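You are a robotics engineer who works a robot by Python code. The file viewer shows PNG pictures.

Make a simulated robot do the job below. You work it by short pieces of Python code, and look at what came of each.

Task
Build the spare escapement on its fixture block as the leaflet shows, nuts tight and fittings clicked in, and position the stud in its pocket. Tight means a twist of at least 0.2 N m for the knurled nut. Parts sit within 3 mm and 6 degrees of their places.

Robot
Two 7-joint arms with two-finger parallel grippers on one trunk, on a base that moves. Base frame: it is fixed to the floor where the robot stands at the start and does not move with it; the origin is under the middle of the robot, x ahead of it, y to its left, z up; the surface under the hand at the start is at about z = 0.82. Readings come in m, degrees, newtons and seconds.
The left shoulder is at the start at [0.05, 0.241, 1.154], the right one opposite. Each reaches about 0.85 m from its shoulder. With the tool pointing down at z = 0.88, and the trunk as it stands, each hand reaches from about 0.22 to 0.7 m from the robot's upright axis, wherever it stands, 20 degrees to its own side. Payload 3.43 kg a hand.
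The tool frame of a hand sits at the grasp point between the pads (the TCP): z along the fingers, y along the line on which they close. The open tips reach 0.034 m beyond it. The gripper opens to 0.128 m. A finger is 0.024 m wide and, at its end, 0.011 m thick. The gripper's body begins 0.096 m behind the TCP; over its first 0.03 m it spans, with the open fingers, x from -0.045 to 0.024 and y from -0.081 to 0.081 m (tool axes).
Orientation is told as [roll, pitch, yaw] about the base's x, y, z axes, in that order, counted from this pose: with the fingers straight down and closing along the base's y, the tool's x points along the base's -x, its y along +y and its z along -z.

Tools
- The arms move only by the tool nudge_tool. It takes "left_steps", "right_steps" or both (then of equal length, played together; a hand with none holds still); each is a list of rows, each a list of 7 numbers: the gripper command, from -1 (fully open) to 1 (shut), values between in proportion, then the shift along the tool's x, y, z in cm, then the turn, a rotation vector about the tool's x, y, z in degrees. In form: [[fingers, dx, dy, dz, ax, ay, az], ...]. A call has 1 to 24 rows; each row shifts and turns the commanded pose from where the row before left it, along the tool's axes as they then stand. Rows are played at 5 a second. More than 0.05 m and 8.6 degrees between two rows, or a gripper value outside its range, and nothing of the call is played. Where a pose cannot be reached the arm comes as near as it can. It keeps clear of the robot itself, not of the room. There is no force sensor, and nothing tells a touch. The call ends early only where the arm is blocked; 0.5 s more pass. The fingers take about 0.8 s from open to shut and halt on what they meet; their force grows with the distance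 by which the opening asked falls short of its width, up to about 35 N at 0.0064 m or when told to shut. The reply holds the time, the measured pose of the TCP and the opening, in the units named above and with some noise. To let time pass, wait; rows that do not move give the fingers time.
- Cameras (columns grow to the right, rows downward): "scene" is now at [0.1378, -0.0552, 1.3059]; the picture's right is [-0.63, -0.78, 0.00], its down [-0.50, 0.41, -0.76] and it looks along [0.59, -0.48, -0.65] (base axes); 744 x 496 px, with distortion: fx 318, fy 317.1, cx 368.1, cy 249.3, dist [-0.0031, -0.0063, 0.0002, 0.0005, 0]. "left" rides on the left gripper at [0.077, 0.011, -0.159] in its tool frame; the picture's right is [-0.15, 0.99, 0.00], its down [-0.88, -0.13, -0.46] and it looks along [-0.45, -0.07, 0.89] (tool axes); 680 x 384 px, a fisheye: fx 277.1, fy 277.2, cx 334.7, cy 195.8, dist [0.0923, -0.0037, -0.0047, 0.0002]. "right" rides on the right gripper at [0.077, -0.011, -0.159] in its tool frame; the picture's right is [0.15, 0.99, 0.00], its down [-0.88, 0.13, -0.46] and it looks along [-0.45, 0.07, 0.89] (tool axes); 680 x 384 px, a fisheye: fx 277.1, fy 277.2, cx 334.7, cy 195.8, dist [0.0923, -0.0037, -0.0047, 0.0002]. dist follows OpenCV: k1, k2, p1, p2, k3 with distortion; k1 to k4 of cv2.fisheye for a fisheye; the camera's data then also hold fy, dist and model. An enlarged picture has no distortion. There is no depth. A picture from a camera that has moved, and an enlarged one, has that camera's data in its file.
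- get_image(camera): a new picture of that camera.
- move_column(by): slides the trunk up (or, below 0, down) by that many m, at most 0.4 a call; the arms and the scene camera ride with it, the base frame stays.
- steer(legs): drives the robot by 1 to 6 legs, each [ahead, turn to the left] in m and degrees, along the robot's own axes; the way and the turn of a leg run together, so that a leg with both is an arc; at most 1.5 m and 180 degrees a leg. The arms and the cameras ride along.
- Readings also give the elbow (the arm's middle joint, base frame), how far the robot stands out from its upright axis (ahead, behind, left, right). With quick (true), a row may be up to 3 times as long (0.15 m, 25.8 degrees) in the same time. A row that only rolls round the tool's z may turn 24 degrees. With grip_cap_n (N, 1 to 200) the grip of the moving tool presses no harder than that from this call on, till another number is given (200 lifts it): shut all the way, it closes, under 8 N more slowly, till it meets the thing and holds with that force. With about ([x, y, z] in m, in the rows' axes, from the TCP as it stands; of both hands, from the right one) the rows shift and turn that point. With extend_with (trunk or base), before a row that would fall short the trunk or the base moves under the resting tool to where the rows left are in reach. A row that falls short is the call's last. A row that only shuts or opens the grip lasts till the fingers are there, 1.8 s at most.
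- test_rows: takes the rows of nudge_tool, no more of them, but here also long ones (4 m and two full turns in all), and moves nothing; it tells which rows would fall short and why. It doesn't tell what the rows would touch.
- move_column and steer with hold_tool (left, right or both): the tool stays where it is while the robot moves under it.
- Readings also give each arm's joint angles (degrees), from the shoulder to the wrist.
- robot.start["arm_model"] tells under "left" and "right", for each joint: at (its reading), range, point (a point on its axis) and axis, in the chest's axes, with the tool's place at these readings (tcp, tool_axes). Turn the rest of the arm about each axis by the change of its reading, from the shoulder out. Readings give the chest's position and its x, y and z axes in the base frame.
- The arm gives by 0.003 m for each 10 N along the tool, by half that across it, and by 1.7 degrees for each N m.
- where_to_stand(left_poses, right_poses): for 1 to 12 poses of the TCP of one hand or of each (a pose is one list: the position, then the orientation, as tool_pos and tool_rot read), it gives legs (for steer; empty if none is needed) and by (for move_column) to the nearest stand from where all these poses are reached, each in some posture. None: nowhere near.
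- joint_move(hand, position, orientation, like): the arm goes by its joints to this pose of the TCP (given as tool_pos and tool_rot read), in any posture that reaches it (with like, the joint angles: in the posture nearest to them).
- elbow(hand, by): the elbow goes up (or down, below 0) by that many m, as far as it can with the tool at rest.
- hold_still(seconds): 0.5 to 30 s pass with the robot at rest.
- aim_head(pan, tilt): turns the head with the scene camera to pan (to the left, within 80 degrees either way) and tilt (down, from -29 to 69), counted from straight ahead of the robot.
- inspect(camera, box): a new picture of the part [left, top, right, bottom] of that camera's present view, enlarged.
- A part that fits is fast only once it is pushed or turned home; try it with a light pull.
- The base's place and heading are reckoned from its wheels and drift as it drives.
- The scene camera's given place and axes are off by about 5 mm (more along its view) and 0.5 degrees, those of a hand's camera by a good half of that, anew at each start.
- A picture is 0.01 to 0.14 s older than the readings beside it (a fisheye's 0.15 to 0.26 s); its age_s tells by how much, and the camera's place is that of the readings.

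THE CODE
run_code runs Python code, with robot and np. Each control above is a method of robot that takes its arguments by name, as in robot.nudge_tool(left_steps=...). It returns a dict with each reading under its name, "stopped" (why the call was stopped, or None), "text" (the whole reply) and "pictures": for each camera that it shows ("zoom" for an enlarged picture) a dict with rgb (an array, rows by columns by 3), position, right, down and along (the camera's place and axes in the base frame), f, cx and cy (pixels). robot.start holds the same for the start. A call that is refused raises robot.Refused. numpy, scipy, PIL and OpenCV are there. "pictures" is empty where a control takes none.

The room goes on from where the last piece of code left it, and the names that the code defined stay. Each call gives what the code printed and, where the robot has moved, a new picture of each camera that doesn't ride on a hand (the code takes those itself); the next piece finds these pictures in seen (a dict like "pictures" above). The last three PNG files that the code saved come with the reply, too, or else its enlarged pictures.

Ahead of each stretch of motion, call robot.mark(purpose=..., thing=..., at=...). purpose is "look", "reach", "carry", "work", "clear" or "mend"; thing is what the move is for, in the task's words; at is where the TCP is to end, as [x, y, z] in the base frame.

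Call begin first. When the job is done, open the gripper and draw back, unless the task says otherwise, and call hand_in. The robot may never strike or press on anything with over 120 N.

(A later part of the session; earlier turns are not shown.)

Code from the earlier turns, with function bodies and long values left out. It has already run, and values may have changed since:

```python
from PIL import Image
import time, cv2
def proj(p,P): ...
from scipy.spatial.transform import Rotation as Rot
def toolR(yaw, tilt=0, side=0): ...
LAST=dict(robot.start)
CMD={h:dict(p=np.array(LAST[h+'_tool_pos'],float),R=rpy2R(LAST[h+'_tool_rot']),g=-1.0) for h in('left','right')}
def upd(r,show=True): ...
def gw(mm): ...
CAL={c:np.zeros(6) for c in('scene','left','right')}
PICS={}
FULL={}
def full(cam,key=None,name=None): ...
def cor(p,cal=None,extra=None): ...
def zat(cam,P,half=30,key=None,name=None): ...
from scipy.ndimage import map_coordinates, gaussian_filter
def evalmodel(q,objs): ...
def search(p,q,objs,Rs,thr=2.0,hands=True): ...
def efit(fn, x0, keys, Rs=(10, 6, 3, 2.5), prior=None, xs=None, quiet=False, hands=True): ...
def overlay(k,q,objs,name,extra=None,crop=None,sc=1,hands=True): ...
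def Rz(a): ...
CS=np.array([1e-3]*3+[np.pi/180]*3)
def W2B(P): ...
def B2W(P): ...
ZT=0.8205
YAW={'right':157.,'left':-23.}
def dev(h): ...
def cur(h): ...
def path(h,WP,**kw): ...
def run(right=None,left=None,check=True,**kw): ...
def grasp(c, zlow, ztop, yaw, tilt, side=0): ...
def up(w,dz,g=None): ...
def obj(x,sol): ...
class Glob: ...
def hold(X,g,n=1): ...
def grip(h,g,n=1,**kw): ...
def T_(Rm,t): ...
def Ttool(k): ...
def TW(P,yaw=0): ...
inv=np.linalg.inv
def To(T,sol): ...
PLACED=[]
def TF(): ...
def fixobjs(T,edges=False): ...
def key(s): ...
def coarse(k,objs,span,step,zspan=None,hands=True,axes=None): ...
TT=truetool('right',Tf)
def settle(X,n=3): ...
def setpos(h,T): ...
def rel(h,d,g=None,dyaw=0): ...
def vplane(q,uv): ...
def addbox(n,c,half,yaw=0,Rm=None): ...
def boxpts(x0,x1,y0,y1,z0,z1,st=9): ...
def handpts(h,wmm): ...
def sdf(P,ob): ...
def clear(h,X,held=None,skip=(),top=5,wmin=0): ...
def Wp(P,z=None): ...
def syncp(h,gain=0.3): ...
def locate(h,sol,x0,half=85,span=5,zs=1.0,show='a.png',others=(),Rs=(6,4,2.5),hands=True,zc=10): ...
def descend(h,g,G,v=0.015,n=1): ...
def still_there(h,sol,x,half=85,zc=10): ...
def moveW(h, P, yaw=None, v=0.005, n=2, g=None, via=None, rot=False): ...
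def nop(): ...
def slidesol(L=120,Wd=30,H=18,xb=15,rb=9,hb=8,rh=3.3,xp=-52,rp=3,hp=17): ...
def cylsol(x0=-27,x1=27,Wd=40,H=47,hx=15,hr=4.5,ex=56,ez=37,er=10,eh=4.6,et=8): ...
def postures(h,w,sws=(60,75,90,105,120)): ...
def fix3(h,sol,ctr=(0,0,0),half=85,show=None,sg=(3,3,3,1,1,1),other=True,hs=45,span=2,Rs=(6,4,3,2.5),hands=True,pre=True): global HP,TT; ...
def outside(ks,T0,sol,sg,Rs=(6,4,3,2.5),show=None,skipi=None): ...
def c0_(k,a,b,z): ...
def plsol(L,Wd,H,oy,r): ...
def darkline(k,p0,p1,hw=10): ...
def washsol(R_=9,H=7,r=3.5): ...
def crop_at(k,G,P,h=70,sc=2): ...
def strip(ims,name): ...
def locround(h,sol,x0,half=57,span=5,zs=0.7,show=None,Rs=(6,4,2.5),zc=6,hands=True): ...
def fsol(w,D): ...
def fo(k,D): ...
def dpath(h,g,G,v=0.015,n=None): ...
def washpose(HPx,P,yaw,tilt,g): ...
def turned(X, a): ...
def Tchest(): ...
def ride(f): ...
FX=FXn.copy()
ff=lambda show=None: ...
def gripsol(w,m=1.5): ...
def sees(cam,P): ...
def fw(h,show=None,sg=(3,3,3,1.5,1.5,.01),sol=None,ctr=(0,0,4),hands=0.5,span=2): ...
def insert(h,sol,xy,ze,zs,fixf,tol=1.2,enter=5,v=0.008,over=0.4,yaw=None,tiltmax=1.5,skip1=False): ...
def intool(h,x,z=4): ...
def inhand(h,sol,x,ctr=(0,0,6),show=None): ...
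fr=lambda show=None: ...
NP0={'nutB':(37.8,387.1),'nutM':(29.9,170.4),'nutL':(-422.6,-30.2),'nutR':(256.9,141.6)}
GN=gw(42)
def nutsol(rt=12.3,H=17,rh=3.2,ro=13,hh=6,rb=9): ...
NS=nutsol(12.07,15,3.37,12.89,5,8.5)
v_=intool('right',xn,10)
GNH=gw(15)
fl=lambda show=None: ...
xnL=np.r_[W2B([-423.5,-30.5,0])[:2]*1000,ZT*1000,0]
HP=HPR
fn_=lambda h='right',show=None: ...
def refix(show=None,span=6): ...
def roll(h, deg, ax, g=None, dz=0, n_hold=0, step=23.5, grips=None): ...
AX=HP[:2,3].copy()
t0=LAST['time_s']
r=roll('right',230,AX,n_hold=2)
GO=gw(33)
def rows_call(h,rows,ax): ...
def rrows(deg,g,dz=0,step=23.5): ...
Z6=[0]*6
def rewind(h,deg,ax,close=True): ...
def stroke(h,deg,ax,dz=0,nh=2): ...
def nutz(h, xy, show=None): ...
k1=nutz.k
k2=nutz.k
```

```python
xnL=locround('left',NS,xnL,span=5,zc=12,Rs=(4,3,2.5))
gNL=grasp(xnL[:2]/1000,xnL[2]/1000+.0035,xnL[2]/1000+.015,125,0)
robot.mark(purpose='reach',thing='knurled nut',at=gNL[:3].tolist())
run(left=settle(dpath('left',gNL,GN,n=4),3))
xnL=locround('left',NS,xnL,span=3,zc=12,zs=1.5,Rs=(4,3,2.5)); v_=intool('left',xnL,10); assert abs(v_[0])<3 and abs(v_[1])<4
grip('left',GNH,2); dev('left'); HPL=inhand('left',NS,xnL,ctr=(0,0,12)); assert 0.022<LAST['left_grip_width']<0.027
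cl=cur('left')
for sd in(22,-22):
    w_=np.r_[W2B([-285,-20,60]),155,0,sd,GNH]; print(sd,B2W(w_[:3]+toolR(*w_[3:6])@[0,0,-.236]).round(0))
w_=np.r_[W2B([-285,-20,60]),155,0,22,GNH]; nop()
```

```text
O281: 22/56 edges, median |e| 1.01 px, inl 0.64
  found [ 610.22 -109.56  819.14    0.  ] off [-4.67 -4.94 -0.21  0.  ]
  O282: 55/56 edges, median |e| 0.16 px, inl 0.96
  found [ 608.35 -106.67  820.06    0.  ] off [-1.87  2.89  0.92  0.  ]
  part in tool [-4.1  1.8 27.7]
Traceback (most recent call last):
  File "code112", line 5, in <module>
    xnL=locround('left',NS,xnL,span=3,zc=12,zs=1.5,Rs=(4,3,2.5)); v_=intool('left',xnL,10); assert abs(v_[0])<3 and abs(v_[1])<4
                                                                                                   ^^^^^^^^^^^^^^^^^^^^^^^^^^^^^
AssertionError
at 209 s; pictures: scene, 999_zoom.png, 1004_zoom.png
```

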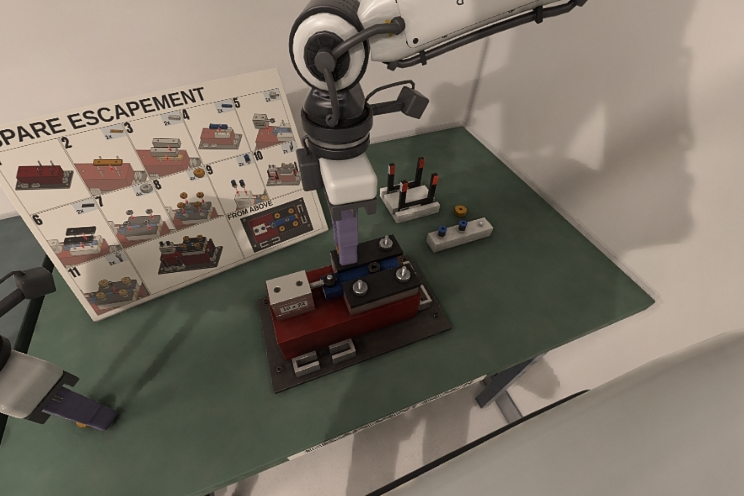

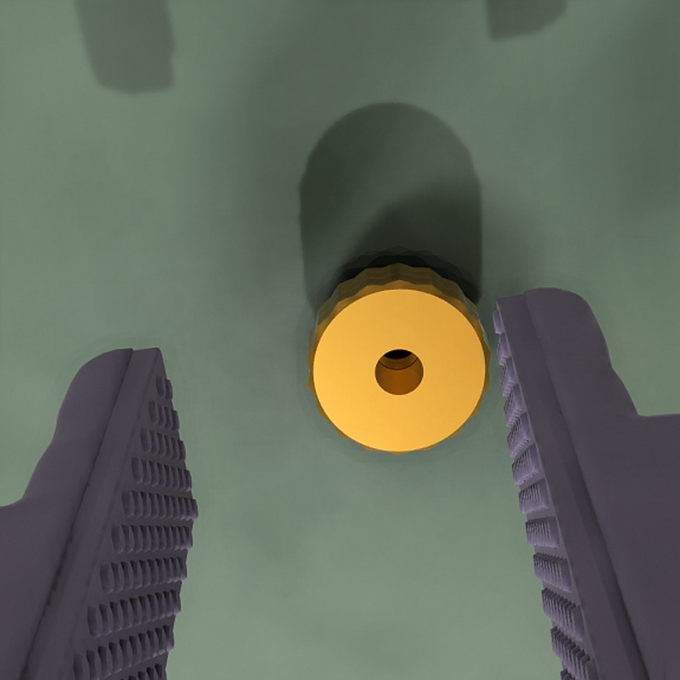

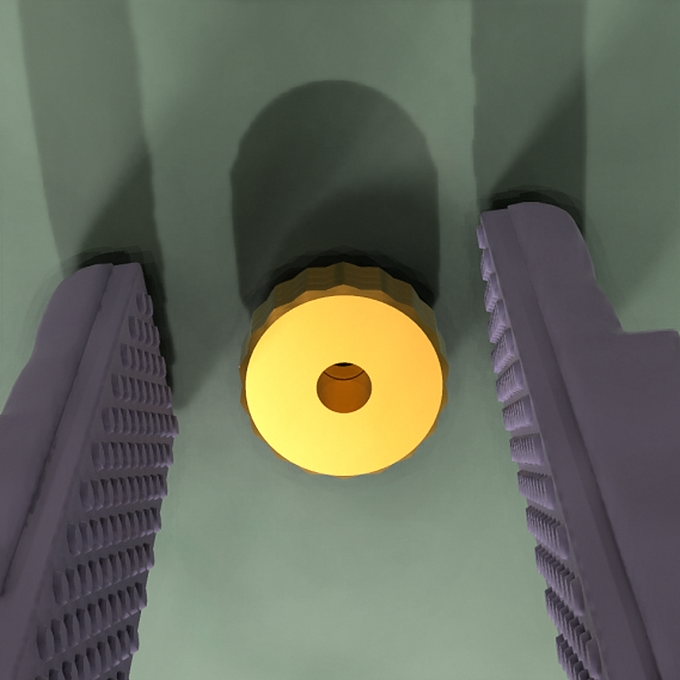

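```python
_loc=locround
def locround(h,sol,x0,half=57,span=5,zs=0.7,show=None,Rs=(6,4,2.5),zc=6,hands=True):
    for sp in(span,12):
        k=key('O'); x0=np.array(x0,float); zat(h,(x0[:3]+[0,0,zc])/1000,half,k)
        d=coarse(k,[obj(x0,sol)],sp,0.3,0,axes=np.eye(3),hands=hands); x1=x0[:3]+d*1000
        x=efit(lambda x,k:(cor(k),[(np.eye(3),x/1000,sol)]),x1,[k],Rs=Rs,prior=lambda x:np.array([(x[2]-x0[2])/zs]),hands=hands,quiet=True); x=np.r_[x,0]
        idx,px,nn,w,nv=search(PICS[k],cor(k),[obj(x,sol)],2.5,hands=hands); e=((proj(cor(k),evalmodel(cor(k),[obj(x,sol)])[0][idx])-px)*nn).sum(1); good=np.sum(abs(e)<1.2)/max(nv,1)
        if good>0.7: break
    print('  found',x.round(2),'off',(x-x0).round(2),'good %.2f of %d'%(good,nv))
    if show or good<=0.7: overlay(k,cor(k),[obj(x,sol)],show or 'c.png',hands=hands)
    if good<=0.7: raise RuntimeError('part not found')
    return x
gNL=grasp(xnL[:2]/1000,xnL[2]/1000+.0035,xnL[2]/1000+.015,125,0); syncp('left'); w_=cur('left'); w_[:2]=gNL[:2]
run(left=path('left',[w_],v=0.003,smooth=0.05)); grip('left',GNH,3); dev('left')
HPL=inhand('left',NS,xnL,ctr=(0,0,12)); assert 0.022<LAST['left_grip_width']<0.027
cl=cur('left')
WAITL=np.r_[W2B([-285,-20,60]),155,0,22,GNH]; print('wrist',B2W(WAITL[:3]+toolR(*WAITL[3:6])@[0,0,-.236]).round(0))
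if B2W(WAITL[:3]+toolR(*WAITL[3:6])@[0,0,-.236])[0]>-285: WAITL[5]=-22
XL=settle(path('left',[up(cl,0.04,GNH),WAITL],v=0.03)); clear('left',XL,skip=('table',),wmin=25)
robot.mark(purpose='carry',thing='knurled nut',at=WAITL[:3].tolist())
run(left=XL); dev('left')
print(proj(cor(full('left')),W2B([-32.5,31,48]))); zat('left',W2B([-32.5,31,48]),30,'LN1','a.png'); print(PICS['LN1']['f'])
```

```text
left dev W mm [-0.25 -0.83 -0.19] deg [ 0.02  0.08 -0.22] | reading-cam [-0.82 -0.79 -1.38] w 24.1 q [93, 64, -106, 122, -96, 78, 22] elbow W [-652. -217.  269.] chest 1.157 t 211.0
  P283: 47/48 edges, median |e| 0.20 px, inl 1.00
  part moved in hand by [ 0.13  0.26 -0.2  -0.08 -0.15 -0.  ]
  in hand [ 0.66 -0.26 37.73]
wrist [-373.  -13.  279.]
  clearance: cylP 99@8, block 99@8, leaflet 139@0, eyeP 154@8, slideP 171@8  rows 11
left dev W mm [ 1.45 -0.98  0.04] deg [ 0.09 -0.03 -0.18] | reading-cam [-0.08 -0.26 -1.05] w 24.1 q [97, 55, -96, 118, -74, 70, 54] elbow W [-628. -176.  287.] chest 1.155 t 213.3
[545.0711  50.5686]
1444.1
at 213 s; pictures: scene, a.png
```

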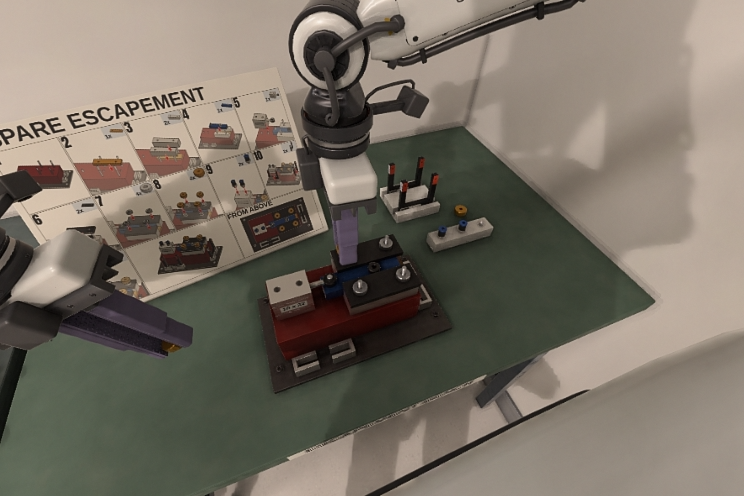

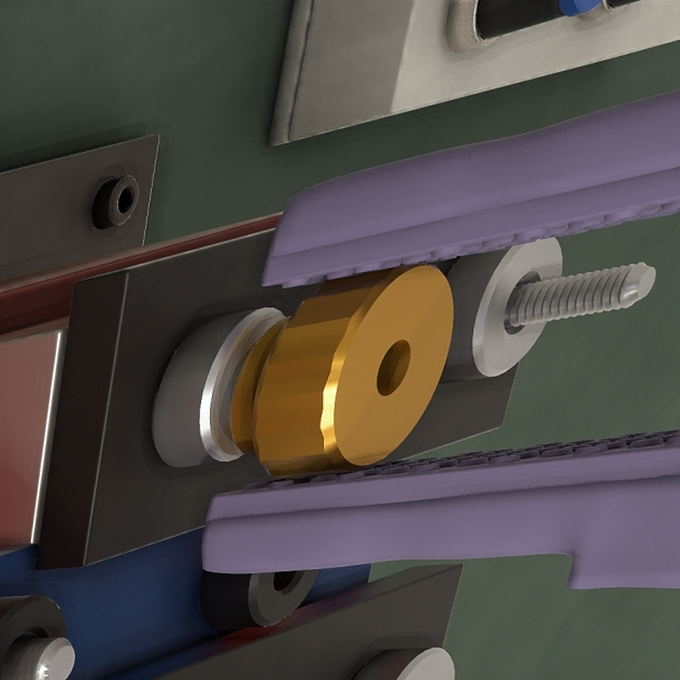

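```python
def sidez(cam,xy,show=None,z0=None):
    full(cam); kp=key('N'); zat(cam,W2B([*xy,48]),30 if cam!='scene' else 41,kp); kf=key('F'); zat(cam,W2B([-40,0,10]),75,kf)
    d=coarse(kf,fixobjs(TF(),True),3,0.5,3) if cam!='scene' else np.zeros(3); G=Glob()
    for c_ in CAL: G.add(c_,CAL[c_]/CS,.005)
    vn='v%s%.1f'%(cam,PICS[kp]['t']); G.add(vn,np.r_[-d@FULL[cam]['F'][0]*1000,0,0,0],[1.5]*3+[.08]*3 if cam!='scene' else [.3]*3+[.03]*3,0)
    for ob in fixobjs(TF(),True): G.see([kf],lambda P,ob=ob:ob)
    G.solve(Rs=(4,3,2.5),quiet=True); q=cor(kp,extra=G.P[vn]*CS); sc=[]
    for z in np.arange(41,49,.25):
        idx,px,nn,w,nv=search(PICS[kp],q,[To(TW([*xy,z]),NS[:2])],1.5,hands=.3); sc.append((np.sum(w**2),z))
    G.add('n',[0,0,max(sc)[1]],[.15,.15,5],[0,0,44]); G.see([kp,kf],lambda P:To(TW([xy[0]+P['n'][0],xy[1]+P['n'][1],P['n'][2]]),NS))
    for ob in fixobjs(TF(),True): G.see([kp],lambda P,ob=ob:ob)
    G.solve(Rs=(3,2.5),quiet=True); print('  side view (%s): nut'%cam,G.P['n'].round(2)); sidez.k=kp
    if show: overlay(kp,*G.fn(G.x(),kp),show,hands=.5)
    return G.P['n'][2]
def sidecrop(k,xy,h=150):
    q=cor(k); u=proj(q,W2B([*xy,47])); up_=proj(q,W2B([*xy,57]))-u; a_=np.degrees(np.arctan2(up_[0],-up_[1])); sc=np.linalg.norm(up_)
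    M=cv2.getRotationMatrix2D((float(u[0]),float(u[1])),a_,1.0 if sc>45 else 2.0); M[:,2]+=np.array([h,h])-u
    return cv2.warpAffine(PICS[k]['rgb'],M,(2*h,2*h),flags=cv2.INTER_CUBIC)
XY=(-32.5,31); sidez('left',XY); ims=[sidecrop(sidez.k,XY)]
robot.mark(purpose='work',thing='knurled nut',at=CMD['right']['p'].tolist())
rewind('right',320,AX); stroke('right',320,AX,dz=0.9); nutz('right',XY); sidez('left',XY); ims.append(sidecrop(sidez.k,XY))
strip(ims,'a.png')
```

```text
side view (left): nut [ 0.   -0.06 45.21]
  nut [ 0.02  0.17 43.42] | tool true-cmd [ 0.31  0.08 -0.92] [0.24 0.42 0.09] | nut in tool [ 0.24  0.46 35.97] w 24.7 q7 161 t 221.2
  side view (left): nut [ 0.01 -0.03 44.32]
at 221 s; pictures: scene, a.png
```

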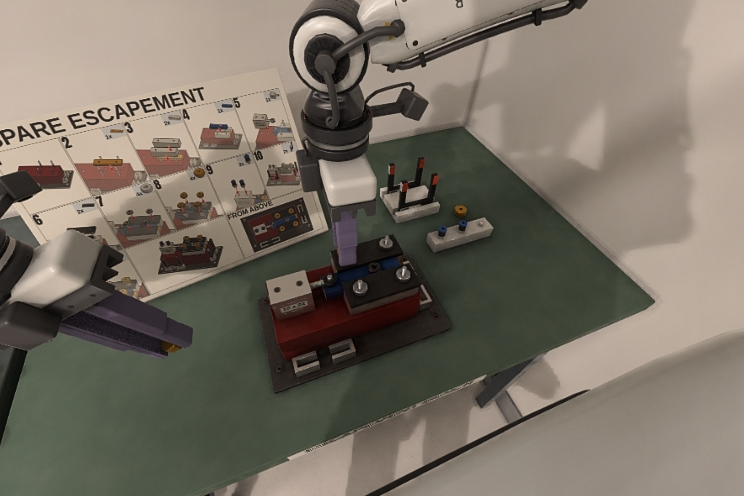

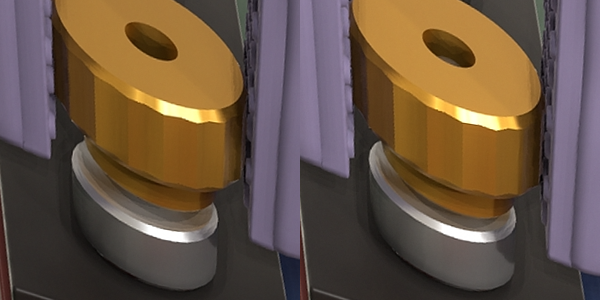

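```python
ims=[]
for i in range(2):
    rewind('right',320,AX); stroke('right',320,AX,dz=0.8); nutz('right',XY); sidez('left',XY); ims.append(sidecrop(sidez.k,XY))
strip(ims,'a.png')
```

```text
nut [ 0.01  0.2  42.32] | tool true-cmd [ 1.14  0.08 -1.32] [0.12 0.19 0.13] | nut in tool [-0.73  0.46 35.88] w 24.1 q7 161 t 229.1
  side view (left): nut [ 0.01 -0.03 43.41]
  nut [-0.01 -0.02 42.73] | tool true-cmd [ 1.79 -0.28 -1.71] [0.16 0.15 0.4 ] | nut in tool [-1.44  0.17 34.28] w 24.3 q7 161 t 237.0
  side view (left): nut [-0.01 -0.03 42.72]
at 237 s; pictures: scene, a.png
```

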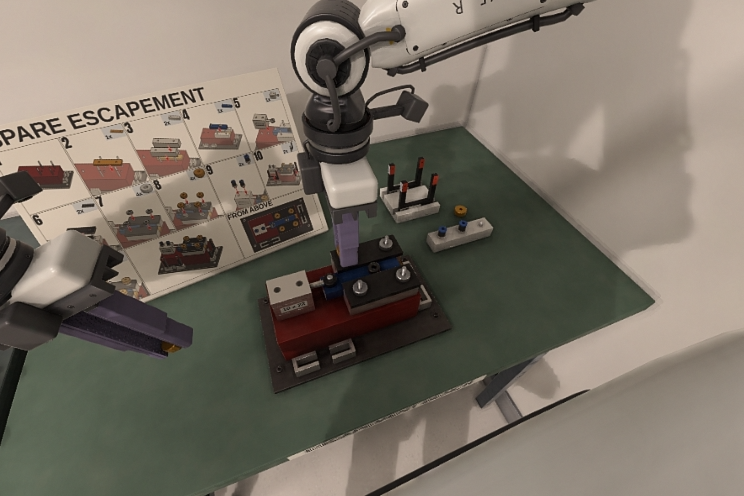

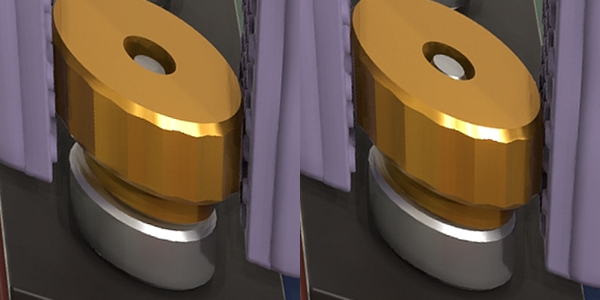

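```python
def knurl(cam,xy,z,k=None):
    # phase of the knurl seen from the side or above: brightness round the head's flank / rim
    if k is None: k=key('K'); zat(cam,W2B([*xy,z+10]),30 if cam!='scene' else 41,k)
    return k
def unwrap(k,xy,z,extra=None,r=12.8,zs=(6.5,13.5),a0=None,span=70):
    q=cor(k,extra=extra); o_=B2W(q['position']); a0=np.degrees(np.arctan2(o_[1]-xy[1],o_[0]-xy[0])) if a0 is None else a0
    A=np.radians(a0+np.arange(-span,span,.25)); Zs=np.linspace(zs[1]+2,zs[0]-2,60)
    P=np.stack(np.broadcast_arrays(xy[0]+r*np.cos(A)[None],xy[1]+r*np.sin(A)[None],z+Zs[:,None]),-1).reshape(-1,3); u=proj(q,W2B(P))
    return np.stack([map_coordinates(PICS[k]['rgb'][...,c].astype(float),[u[:,1],u[:,0]],order=1) for c in range(3)],-1).reshape(len(Zs),len(A),3).astype(np.uint8)
kA=sidez.k; kAr=nutz.k
rows_call('right',rrows(8,GNH,0,4)+[[GNH]+Z6]*2,AX); nutz('right',XY); kBr=nutz.k; sidez('left',XY); kB=sidez.k
im=np.vstack([unwrap(k,XY,42.7) for k in(kA,kB)]); im=cv2.resize(im,None,fx=1.5,fy=1.5); Image.fromarray(im).save('a.png')
strip([PICS[k]['rgb'][190:490,190:490] for k in(kAr,kBr)],'b.png')
```

```text
nut [-0.02 -0.04 42.99] | tool true-cmd [ 1.98 -0.58 -1.72] [-0.1   0.13  0.51] | nut in tool [-1.71  0.07 34.01] w 24.5 q7 168 t 237.9
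  side view (left): nut [-0.   -0.03 42.73]
at 238 s; pictures: scene, a.png, b.png
```

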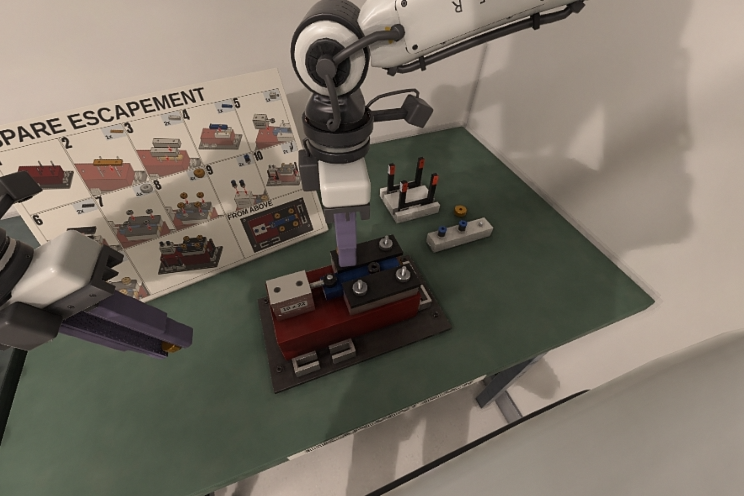

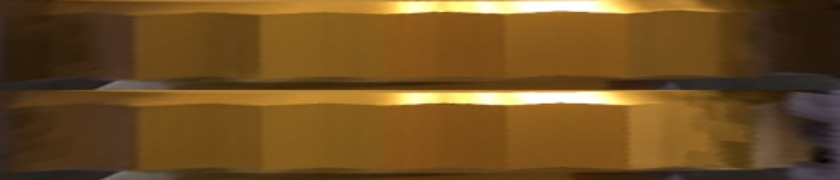

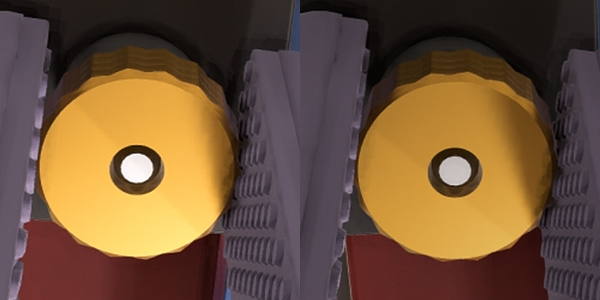

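```python
Ta=nutz.T.copy(); ra=LAST['right_tool_rot']; qa=np.array(LAST['right_joint angles'])
rows_call('right',[[GO]+Z6]*3,AX); nutz('right',XY); Tb=nutz.T
print('spring',(Rot.from_matrix(Tb[:3,:3]@Ta[:3,:3].T).as_rotvec(degrees=True)@Rz(FX[3])).round(3),((Tb[:3,3]-Ta[:3,3])@Rz(FX[3])*1000).round(2),ra,LAST['right_tool_rot'],(np.array(LAST['right_joint angles'])-qa).round(2))
sidez('left',XY); im=np.vstack([unwrap(k,XY,42.7) for k in(kB,sidez.k)]); im=cv2.resize(im,None,fx=1.5,fy=1.5); Image.fromarray(im).save('a.png')
```

```text
nut [-0.06 -0.06 43.43] | tool true-cmd [ 1.27  0.88 -1.65] [-0.08  0.11 -0.2 ] | nut in tool [-0.7   1.37 33.64] w 32.5 q7 168 t 239.1
spring [ 0.015 -0.024 -0.712] [-0.71  1.47  0.07] [0.1, -0.2, 57.5] [0.0, -0.1, 56.9] [ 0.  -0.2  0.  -0.3  0.1  0.   0.5]
  side view (left): nut [-0.01 -0.02 42.71]
at 239 s; pictures: scene, a.png
```

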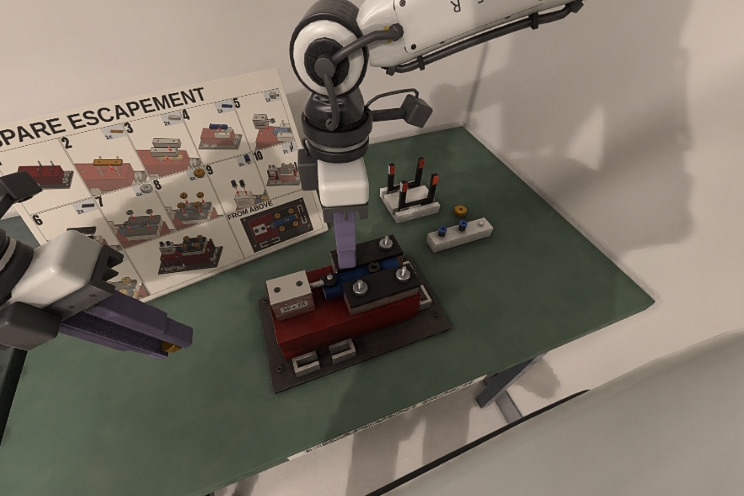

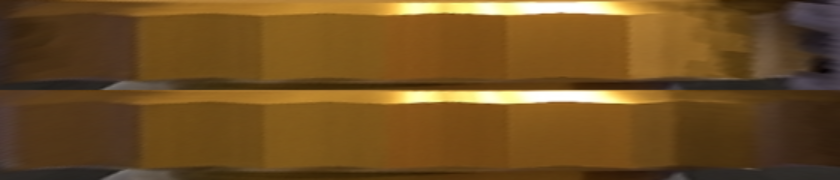

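```python
NSP=[('circ',0,0,15,12.07),('circ',0,0,15,3.37),('cyl',0,0,5,14.3,12.89,'')]
PLACED.append((inv(TF())@TW([-32.5,31,42.72]),NSP)); addbox('nBL',[-32.5,31,50],[13,13,8])
cr=cur('right')
xnR=np.r_[W2B([*NP0['nutR'],0])[:2]*1000,ZT*1000,0]; gN=grasp(xnR[:2]/1000,ZT+.004,ZT+.015,160,0)
XR=path('right',[up(cr,0.04,GO),np.r_[Wp([120,80],cr[2]+0.04),110,0,0,GN],np.r_[Wp([250,138],0.955),160,0,0,GN],up(gN,0.07,GN),up(gN,0.03,GN)],v=0.035,w=8)
clear('right',XR,skip=('table',),top=9)
hov=washpose(HPL,[-32.5,-31,62],148,0,GNH)
XL=path('left',[washpose(HPL,[-150,-31,80],150,0,GNH),up(hov,0.012,GNH),hov],v=0.03); XL=np.vstack([hold(cur('left'),GNH,5),XL]); clear('left',XL,held=(HPL,boxpts(-13,13,-13,13,0,15,5)),wmin=25,top=4)
n=max(len(XL),len(XR))+3; XL=settle(XL,n-len(XL)); XR=settle(XR,n-len(XR))
robot.mark(purpose='carry',thing='knurled nut (left hand), while the right hand reaches for the next',at=washpose(HPL,[-32.5,-31,47],148,0,GNH)[:3].tolist())
r=run(left=XL,right=XR); dev('left'); dev('right'); print([l for l in r['text'].split('\n') if 'allow' in l])
xnR=locround('right',NS,xnR,span=5,zc=12,Rs=(4,3,2.5))
gN=grasp(xnR[:2]/1000,xnR[2]/1000+.0035,xnR[2]/1000+.015,160,0)
robot.mark(purpose='reach',thing='knurled nut',at=gN[:3].tolist())
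run(right=settle(dpath('right',gN,GN,n=4),3))
xnR=locround('right',NS,xnR,span=3,zc=12,zs=1.5,Rs=(4,3,2.5)); v_=intool('right',xnR,10); assert abs(v_[0])<3 and abs(v_[1])<4
grip('right',GNH,2); dev('right'); HPR=inhand('right',NS,xnR,ctr=(0,0,12)); assert 0.022<LAST['right_grip_width']<0.027
cr=cur('right'); WAITR=washpose(HPR,[205,-5,20],162,0,GNH)
XR=settle(path('right',[up(cr,0.07,GNH),WAITR],v=0.03)); clear('right',XR,held=(HPR,boxpts(-13,13,-13,13,0,15,5)),skip=('table',),wmin=25)
robot.mark(purpose='carry',thing='knurled nut',at=WAITR[:3].tolist())
run(right=XR); dev('right')
HP=HPL; s=fn_('left','a.png')
```

```text
clearance: nBL 1@0, wBL 5@0, eyeP 9@0, plate1 10@0, pinP 12@0, stud-11 13@0, plate2 16@0, forkrack 18@18, rail1 19@0  rows 18
  clearance: stud-1-1 6@16, wFL 19@16, cylP 25@10, plate2 27@16  rows 16
left dev W mm [ 0.14 -0.29 -1.97] deg [-0.04  0.03  0.25] | reading-cam [-0.59 -0.14 -0.27] w 24.1 q [108, -6, -96, 84, -72, 85, 75] elbow W [-329.  -68.  358.] chest 1.156 t 243.4
right dev W mm [-1.02  0.03 -4.38] deg [ 0.15  0.19 -0.12] | reading-cam [-0.5  -0.05  2.33] w 41.5 q [104, 52, -120, 73, -76, 75, 19] elbow W [ 333. -139.  308.] chest 1.156 t 243.4
["left joints allow a turn about the tool's z of: [250.0, -100.0]", "right joints allow a turn about the tool's z of: [160.0, -190.0]"]
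  found [ 541.47 -802.42  818.31    0.  ] off [ 1.47  0.02 -1.03  0.  ] good 0.95 of 56
  found [ 540.75 -802.63  819.11    0.  ] off [-0.71 -0.21  0.8   0.  ] good 0.96 of 56
  part in tool [-1.6 -0.5 27.3]
right dev W mm [1.12 0.97 0.57] deg [ 0.    0.22 -0.04] | reading-cam [-2.41  0.72  0.21] w 24.9 q [100, 51, -120, 72, -76, 72, 18] elbow W [ 330. -138.  297.] chest 1.156 t 245.9
  P308: 47/56 edges, median |e| 0.26 px, inl 0.89
  part moved in hand by [-0.08 -0.16 -0.03  0.1   0.03 -0.  ]
  in hand [-1.62  0.18 37.3 ]
  clearance: forkrack 21@0, rack 21@4, forkF 30@0, forkB 76@0, block 125@9  rows 12
right dev W mm [-0.53  0.96  1.94] deg [-0.19  0.01 -0.18] | reading-cam [ 1.26 -0.3   0.45] w 24.9 q [121, 72, -121, 115, -82, 85, 40] elbow W [ 393. -237.  317.] chest 1.158 t 248.4
  in-hand change [-0.03  0.05 -0.17  0.13  0.01  0.09] sd [0.15 0.14 0.1  0.5  0.56 0.01]
part in W [-31.75 -31.9   60.69  -0.1    0.03 133.85]
at 248 s; pictures: scene, a.png
```

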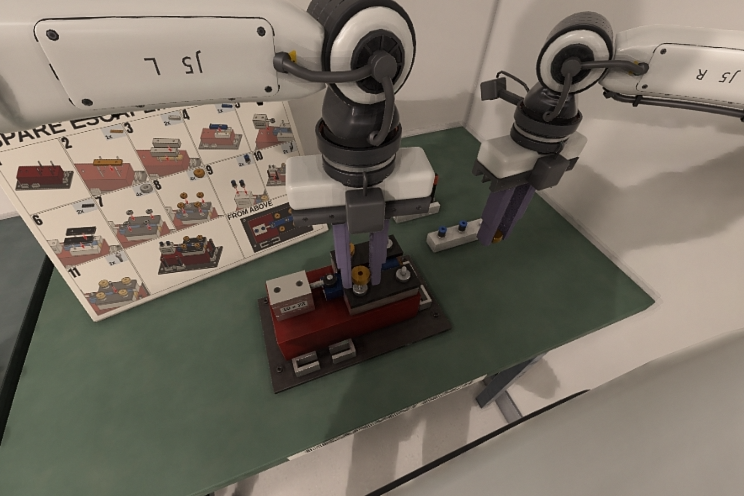

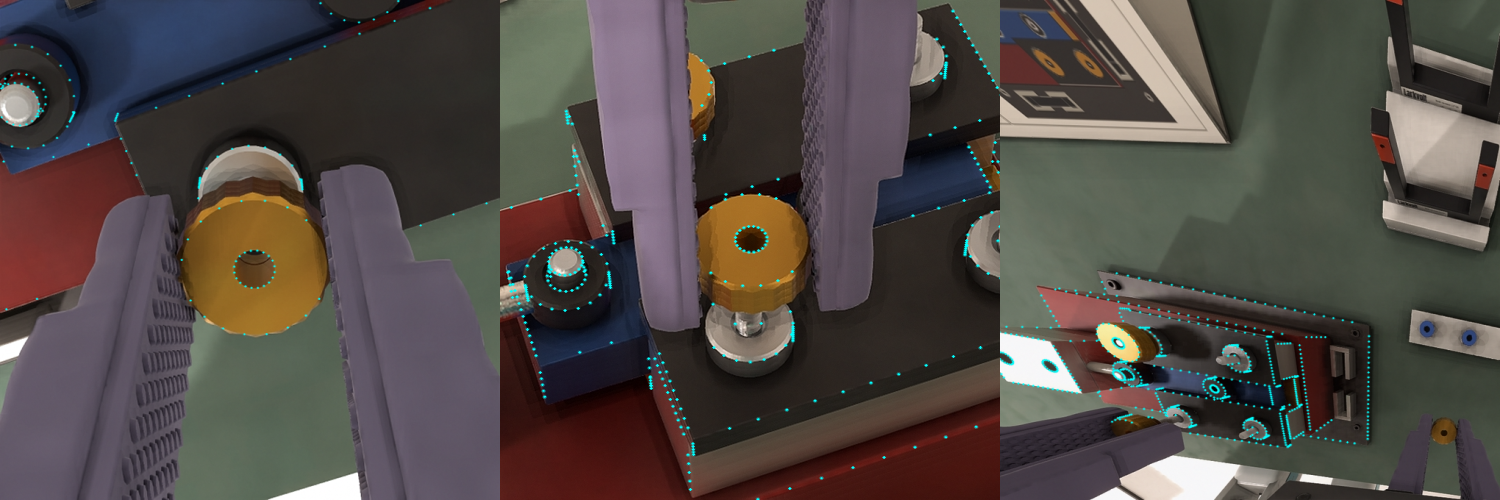

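```python
XY=(-32.5,-31)
s=insert('left',NS,XY,56,None,lambda:fn_('left'),skip1=True,tiltmax=3)
robot.mark(purpose='work',thing='knurled nut',at=washpose(HP,[*XY,43],YAW['left'],0,GNH)[:3].tolist())
moveW('left',[XY[0]+.5*(s[0]-XY[0]),XY[1]+.5*(s[1]-XY[1]),45.0],None,v=0.003,n=3); s=fn_('left'); dev('left')
print('true minus cmd',((TT[:3,3]-CMD['left']['p'])@Rz(FX[3])*1000).round(2),HP[:3,3]*1000)
print(robot.test_rows(left_steps=rrows(235,GNH))['text']); print(robot.test_rows(left_steps=rrows(-85,GNH))['text']); nop()
```

```text
true minus cmd W [ 0.68 -0.86 -1.13] [ 0.03 -0.13  0.17]
  in-hand change [-0.02 -0.   -0.    0.01  0.05  0.11] sd [0.15 0.14 0.1  0.5  0.55 0.01]
part in W [-32.69 -31.57  51.8   -0.13   0.06 133.95]
  true minus cmd W [-0.41 -0.36  0.8 ] [ 0.07 -0.15  0.16]
  in-hand change [ 0.09 -0.03 -0.21 -0.   -0.09  0.12] sd [0.15 0.15 0.1  0.52 0.57 0.01]
part in W [-32.43 -31.    46.84  -0.2   -0.09 134.11]
left dev W mm [0.72 1.23 1.04] deg [ 0.1  -0.04  0.32] | reading-cam [-1.87 -0.12  0.34] w 24.1 q [106, -6, -97, 84, -73, 83, 76] elbow W [-330.  -66.  353.] chest 1.158 t 251.4
true minus cmd [0.19 0.14 2.05] [ 0.6697 -0.2891 38.1178]
every row is in reach
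every row is in reach
at 251 s; pictures: scene, n.png
```

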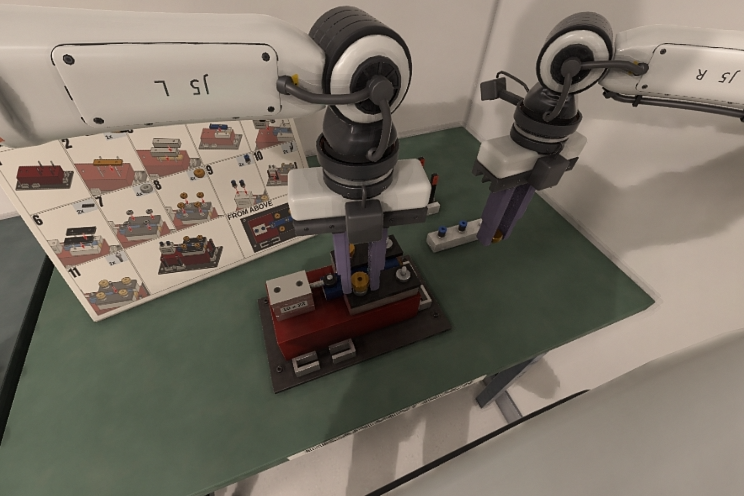

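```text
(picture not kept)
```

```python
AX=HP[:2,3].copy(); ims=[]; zs_=[]
stroke('left',235,AX); nutz('left',XY); zs_.append(sidez('right',XY)); ims.append(sidecrop(sidez.k,XY))
assert zs_[-1]<46.45
for i in range(4):
    rewind('left',320,AX); stroke('left',320,AX,dz=0.6); nutz('left',XY); zs_.append(sidez('right',XY)); ims.append(sidecrop(sidez.k,XY))
    if zs_[-2]-zs_[-1]<0.6: break
print(np.round(zs_,2)); strip(ims,'a.png')
```

```text
nut [-0.    0.03 45.89] | tool true-cmd [0.14 0.09 1.14] [0.24 0.03 0.03] | nut in tool [ 0.57 -0.33 38.16] w 24.1 q7 -158 t 253.9
  side view (right): nut [ 0.07 -0.2  46.14]
  nut [-0.04  0.1  44.42] | tool true-cmd [-0.24  0.08 -0.86] [ 0.03  0.49 -0.24] | nut in tool [-0.11 -0.46 37.03] w 24.5 q7 -158 t 261.8
  side view (right): nut [ 0.09 -0.23 45.23]
  nut [ 0.01  0.04 44.25] | tool true-cmd [ 0.47  0.2  -0.12] [ 0.29  0.07 -0.43] | nut in tool [ 0.9  -0.35 37.33] w 24.7 q7 -158 t 270.2
  side view (right): nut [ 0.07 -0.18 44.34]
  nut [ 0.01  0.05 43.4 ] | tool true-cmd [0.33 0.28 1.05] [ 0.05  0.2  -0.28] | nut in tool [ 0.66 -0.37 38.76] w 24.3 q7 -158 t 279.3
  side view (right): nut [ 0.08 -0.19 43.44]
  nut [ 0.    0.02 42.03] | tool true-cmd [0.67 0.46 1.63] [-0.05  0.23  0.59] | nut in tool [ 0.99 -0.33 40.12] w 24.6 q7 -158 t 287.8
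  side view (right): nut [ 0.09 -0.23 42.77]
[46.14 45.23 44.34 43.44 42.77]
at 288 s; pictures: scene, a.png
```

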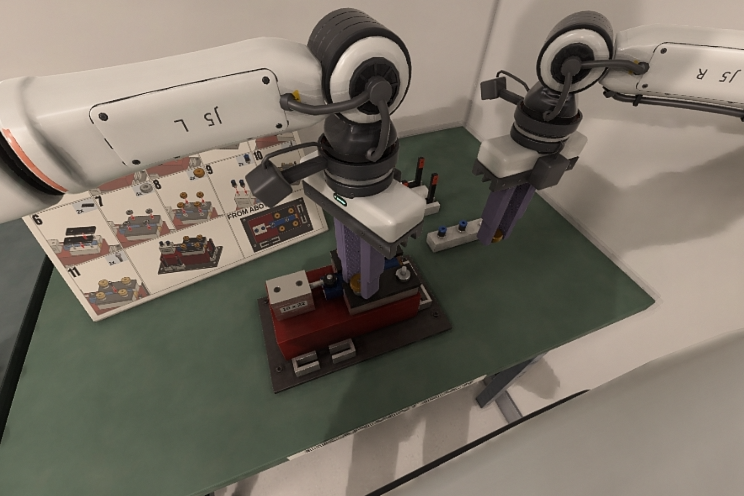

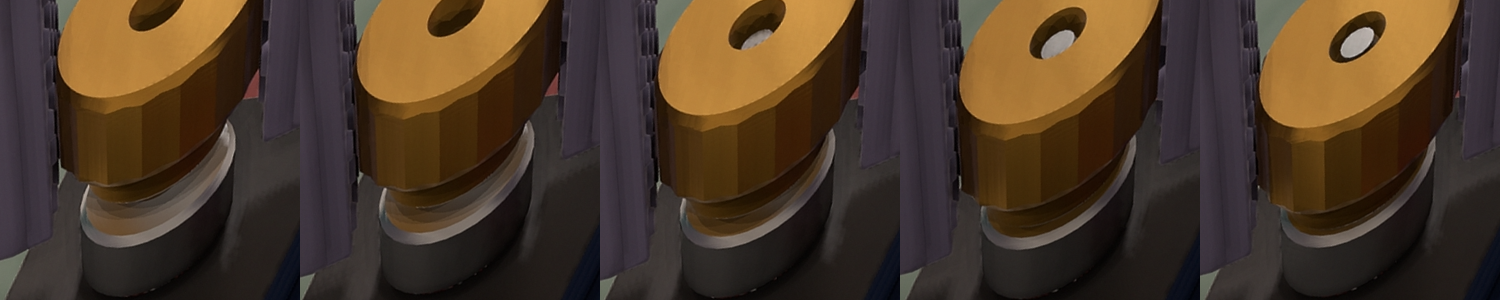

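```python
def release_nut(h,XY):
    Ta=nutz.T.copy(); robot.mark(purpose='clear',thing='knurled nut',at=up(cur(h),0.04)[:3].tolist())
    rows_call(h,[[GO]+Z6]*3,AX); nutz(h,XY); Tb=nutz.T
    sp=Rot.from_matrix(Tb[:3,:3]@Ta[:3,:3].T).as_rotvec(degrees=True)[2]; print('spring-back %.2f deg = %.2f N m'%(sp,-sp/1.7)); return -sp/1.7
tq=release_nut('left',XY); assert tq>0.27
PLACED.append((inv(TF())@TW([-32.5,-31,42.75]),NSP)); addbox('nFL',[-32.5,-31,50],[13,13,8])
cl=cur('left'); WAITL=np.r_[W2B([-285,70,60]),-20,0,-22,GO]; print('wrist',B2W(WAITL[:3]+toolR(*WAITL[3:6])@[0,0,-.236]).round(0))
XL=path('left',[up(cl,0.04,GO),np.r_[W2B([-170,0,115]),-55,0,-8,GO],WAITL],v=0.035); clear('left',XL,top=6)
XY=(32.5,-31); hov=washpose(HPR,[*XY,62],305,0,GNH); cr=cur('right')
XR=path('right',[washpose(HPR,[150,-15,78],215,0,GNH),up(hov,0.014,GNH),hov],v=0.03,w=8.2); XR=np.vstack([hold(cr,GNH,2),XR]); clear('right',XR,held=(HPR,boxpts(-13,13,-13,13,0,15,5)),wmin=25,top=4)
n=max(len(XL),len(XR))+3; XL=settle(XL,n-len(XL)); XR=settle(XR,n-len(XR))
robot.mark(purpose='carry',thing='knurled nut',at=washpose(HPR,[*XY,47],305,0,GNH)[:3].tolist())
r=run(left=XL,right=XR); dev('left'); dev('right'); print([l for l in r['text'].split('\n') if 'allow' in l])
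HP=HPR; s=fn_('right','a.png')
```

```text
nut [-0.01  0.06 42.54] | tool true-cmd [0.64 0.77 1.71] [-0.1   0.23 -0.26] | nut in tool [ 1.08 -0.61 39.69] w 33.5 q7 -158 t 288.8
spring-back -0.85 deg = 0.50 N m
wrist [-373.   70.  279.]
  clearance: nFL -1@1, wFL 5@0, eyeP 10@0, pinP 11@0, plate2 12@0, stud-1-1 12@0  rows 12
  clearance: stud1-1 6@22, wFR 19@22, nFL 26@22, plate2 27@22  rows 22
left dev W mm [-0.48  1.    4.14] deg [-0.16  0.36  0.  ] | reading-cam [ 1.53  1.06 -1.55] w 33.5 q [84, 45, -80, 98, -79, 80, -130] elbow W [-590. -133.  249.] chest 1.156 t 294.4
right dev W mm [-1.49  1.41  1.51] deg [-0.08  0.3  -0.03] | reading-cam [0.43 0.76 0.88] w 24.9 q [116, 47, -105, 121, -73, 84, -72] elbow W [ 312. -137.  357.] chest 1.156 t 294.4
["left joints allow a turn about the tool's z of: [40.0, -320.0]", "right joints allow a turn about the tool's z of: [260.0, -100.0]"]
  in-hand change [ 0.21  0.29  0.28  0.13 -0.17  0.09] sd [0.16 0.13 0.19 0.49 0.49 0.01]
part in W [  32.49  -30.32   64.83   -0.35   -0.15 -104.64]
at 294 s; pictures: scene, a.png
```

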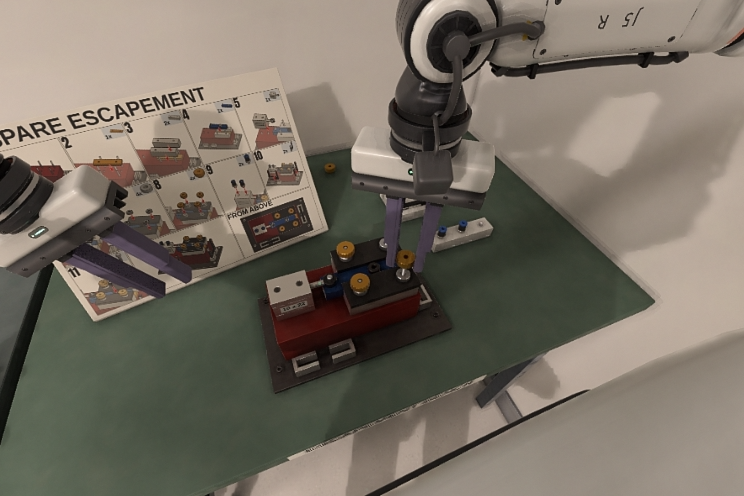

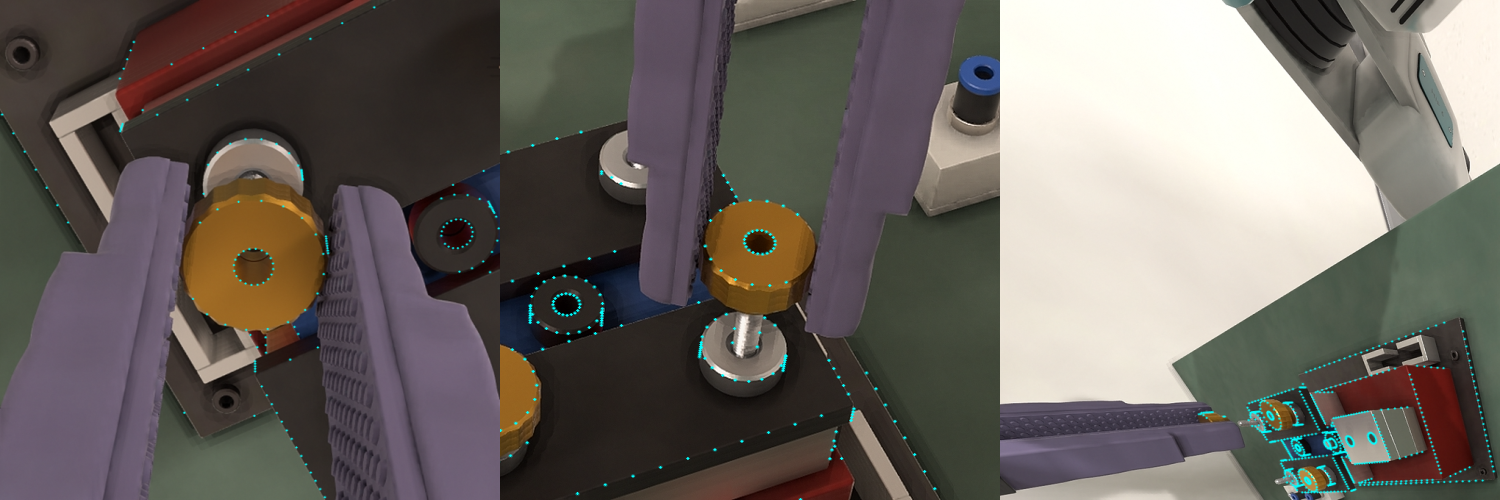

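```python
import inspect as _i
robot.mark(purpose='carry',thing='knurled nut',at=(W2B([*XY,51])+[0,0,0.037]).tolist())
s=insert('right',NS,XY,56,None,lambda:fn_('right'),tiltmax=3)
print(s); nop()
```

```text
  true minus cmd W [0.22 0.89 2.56] [-0.06  0.35 -0.13]
  in-hand change [-0.14  0.05 -0.46  0.14 -0.17  0.17] sd [0.18 0.17 0.24 0.59 0.49 0.01]
part in W [  33.47  -31.47   57.3    -0.15   -0.33 -104.56]
  true minus cmd W [ 0.84 -0.85 -0.74] [-0.08  0.29 -0.22]
  in-hand change [0.29 0.24 0.67 0.1  0.06 0.15] sd [0.15 0.13 0.2  0.48 0.48 0.01]
part in W [  32.92  -31.45   51.6    -0.13   -0.3  -104.38]
[  32.92  -31.45   51.6    -0.13   -0.3  -104.38]
at 297 s; pictures: scene, n.png
```

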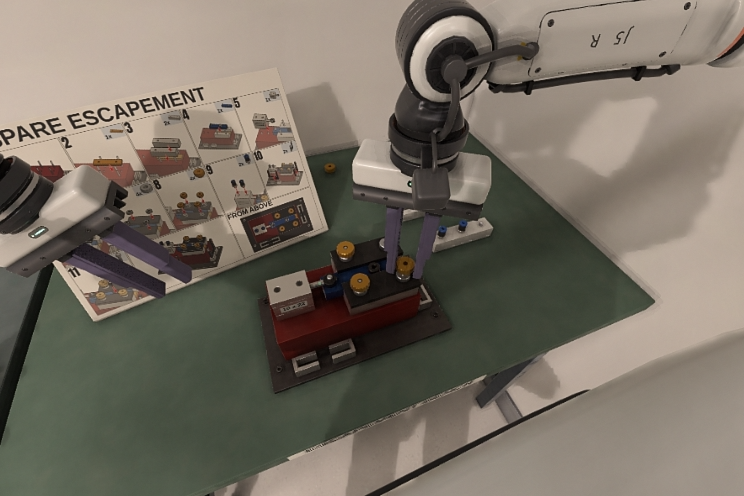

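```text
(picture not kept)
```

```python
robot.mark(purpose='work',thing='knurled nut',at=(W2B([*XY,45])+[0,0,0.037]).tolist())
moveW('right',[32.7,-31.2,45.0],None,v=0.003,n=3); s=fn_('right')
AX=HP[:2,3].copy(); print(AX, YAW['right'], LAST['right_joint angles'])
nop()
```

```text
true minus cmd W [ 0.3  -0.09 -0.06] [-0.09  0.38 -0.19]
  in-hand change [ 0.02 -0.06 -0.1  -0.05  0.04  0.15] sd [0.17 0.16 0.23 0.57 0.49 0.01]
part in W [  32.51  -30.92   46.89   -0.11   -0.16 -104.23]
[-0.0014  0.    ] 305.00000000000006 [113.6, 47.0, -106.3, 122.2, -75.6, 82.6, -71.7]
at 298 s; pictures: scene, n.png
```

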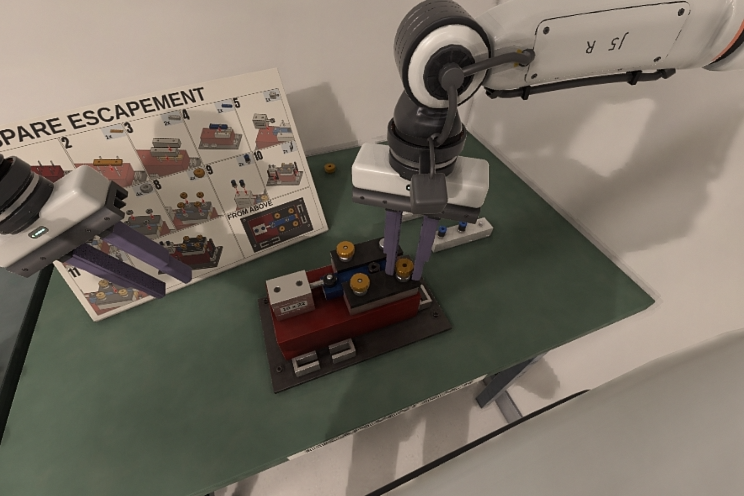

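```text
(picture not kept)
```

```python
print(robot.start['arm_model']['right'].keys() if isinstance(robot.start['arm_model']['right'],dict) else robot.start['arm_model']['right'][-1])
stroke('right',232,AX); nutz('right',XY); sidez('left',XY)
rewind('right',320,AX); stroke('right',320,AX,dz=0.6); nutz('right',XY); sidez('left',XY)
nop()
```

```text
dict_keys(['at', 'range', 'point', 'axis', 'slides', 'tcp', 'tool_axes'])
  nut [-0.04 -0.01 46.11] | tool true-cmd [-0.18  0.12  1.26] [ 0.18  0.34 -0.33] | nut in tool [-1.35  0.15 36.99] w 24.9 q7 156 t 300.9
  side view (left): nut [ 0.01  0.01 46.16]
  nut [-0.02 -0.06 45.55] | tool true-cmd [ 0.18  0.08 -0.35] [ 0.17  0.18 -0.12] | nut in tool [-1.82  0.07 35.33] w 24.5 q7 156 t 308.5
  side view (left): nut [ 0.01  0.01 45.28]
at 309 s; pictures: scene, n.png
```

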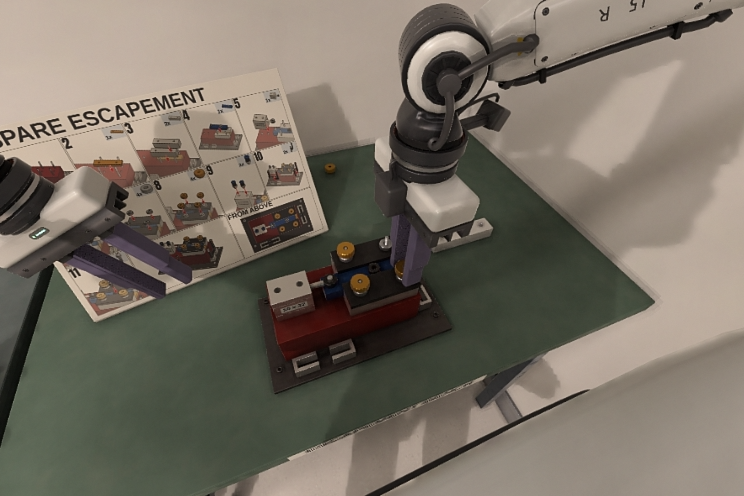

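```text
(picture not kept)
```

```python
for i in range(3):
    rewind('right',320,AX); stroke('right',320,AX,dz=0.6); z_,tw_=nutz('right',XY); z2=sidez('left',XY)
    if tw_>0.5: break
nop()
```

```text
nut [ 0.   -0.16 44.36] | tool true-cmd [0.71 0.07 0.7 ] [0.13 0.35 0.17] | nut in tool [-2.24  0.   36.97] w 24.7 q7 155 t 316.6
  side view (left): nut [ 0.01  0.02 44.39]
  nut [-0.03 -0.   43.37] | tool true-cmd [0.71 0.27 1.19] [ 0.05 -0.01 -0.11] | nut in tool [-2.47  0.15 37.83] w 25.2 q7 156 t 324.8
  side view (left): nut [ 0.01  0.01 43.51]
  nut [-0.02 -0.03 42.65] | tool true-cmd [0.51 0.25 2.47] [ 0.09 -0.03  0.35] | nut in tool [-2.29  0.15 39.23] w 25.0 q7 155 t 332.8
  side view (left): nut [-0.    0.02 42.77]
at 333 s; pictures: scene, n.png
```

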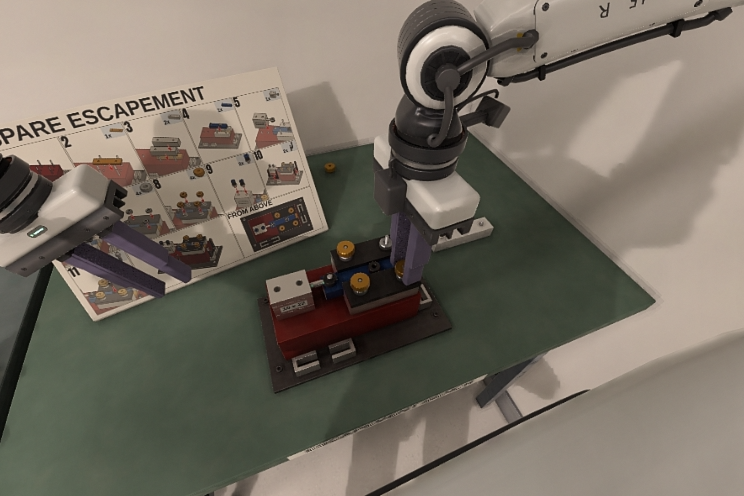

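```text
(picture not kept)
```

```python
tq=release_nut('right',XY); z2=sidez('left',XY); nop()
```

```text
nut [-0.05  0.02 42.72] | tool true-cmd [0.41 0.38 2.56] [ 0.   -0.13 -0.27] | nut in tool [-2.26  0.24 39.25] w 33.1 q7 156 t 333.9
spring-back -0.62 deg = 0.36 N m
  side view (left): nut [-0.    0.06 42.79]
at 334 s; pictures: scene, n.png
```

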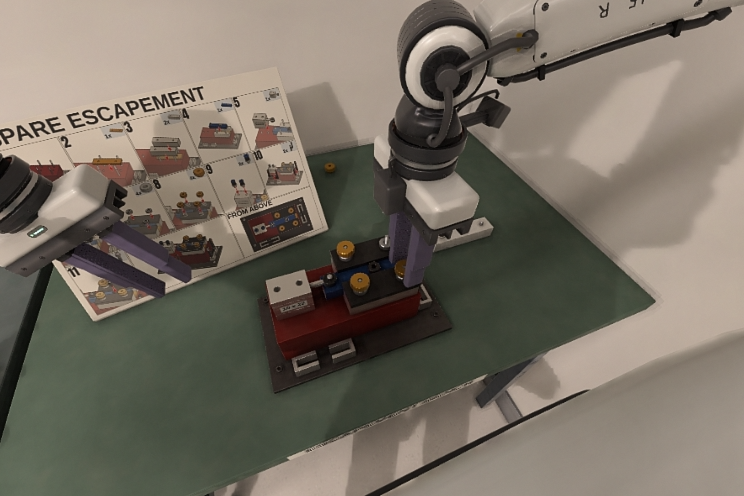

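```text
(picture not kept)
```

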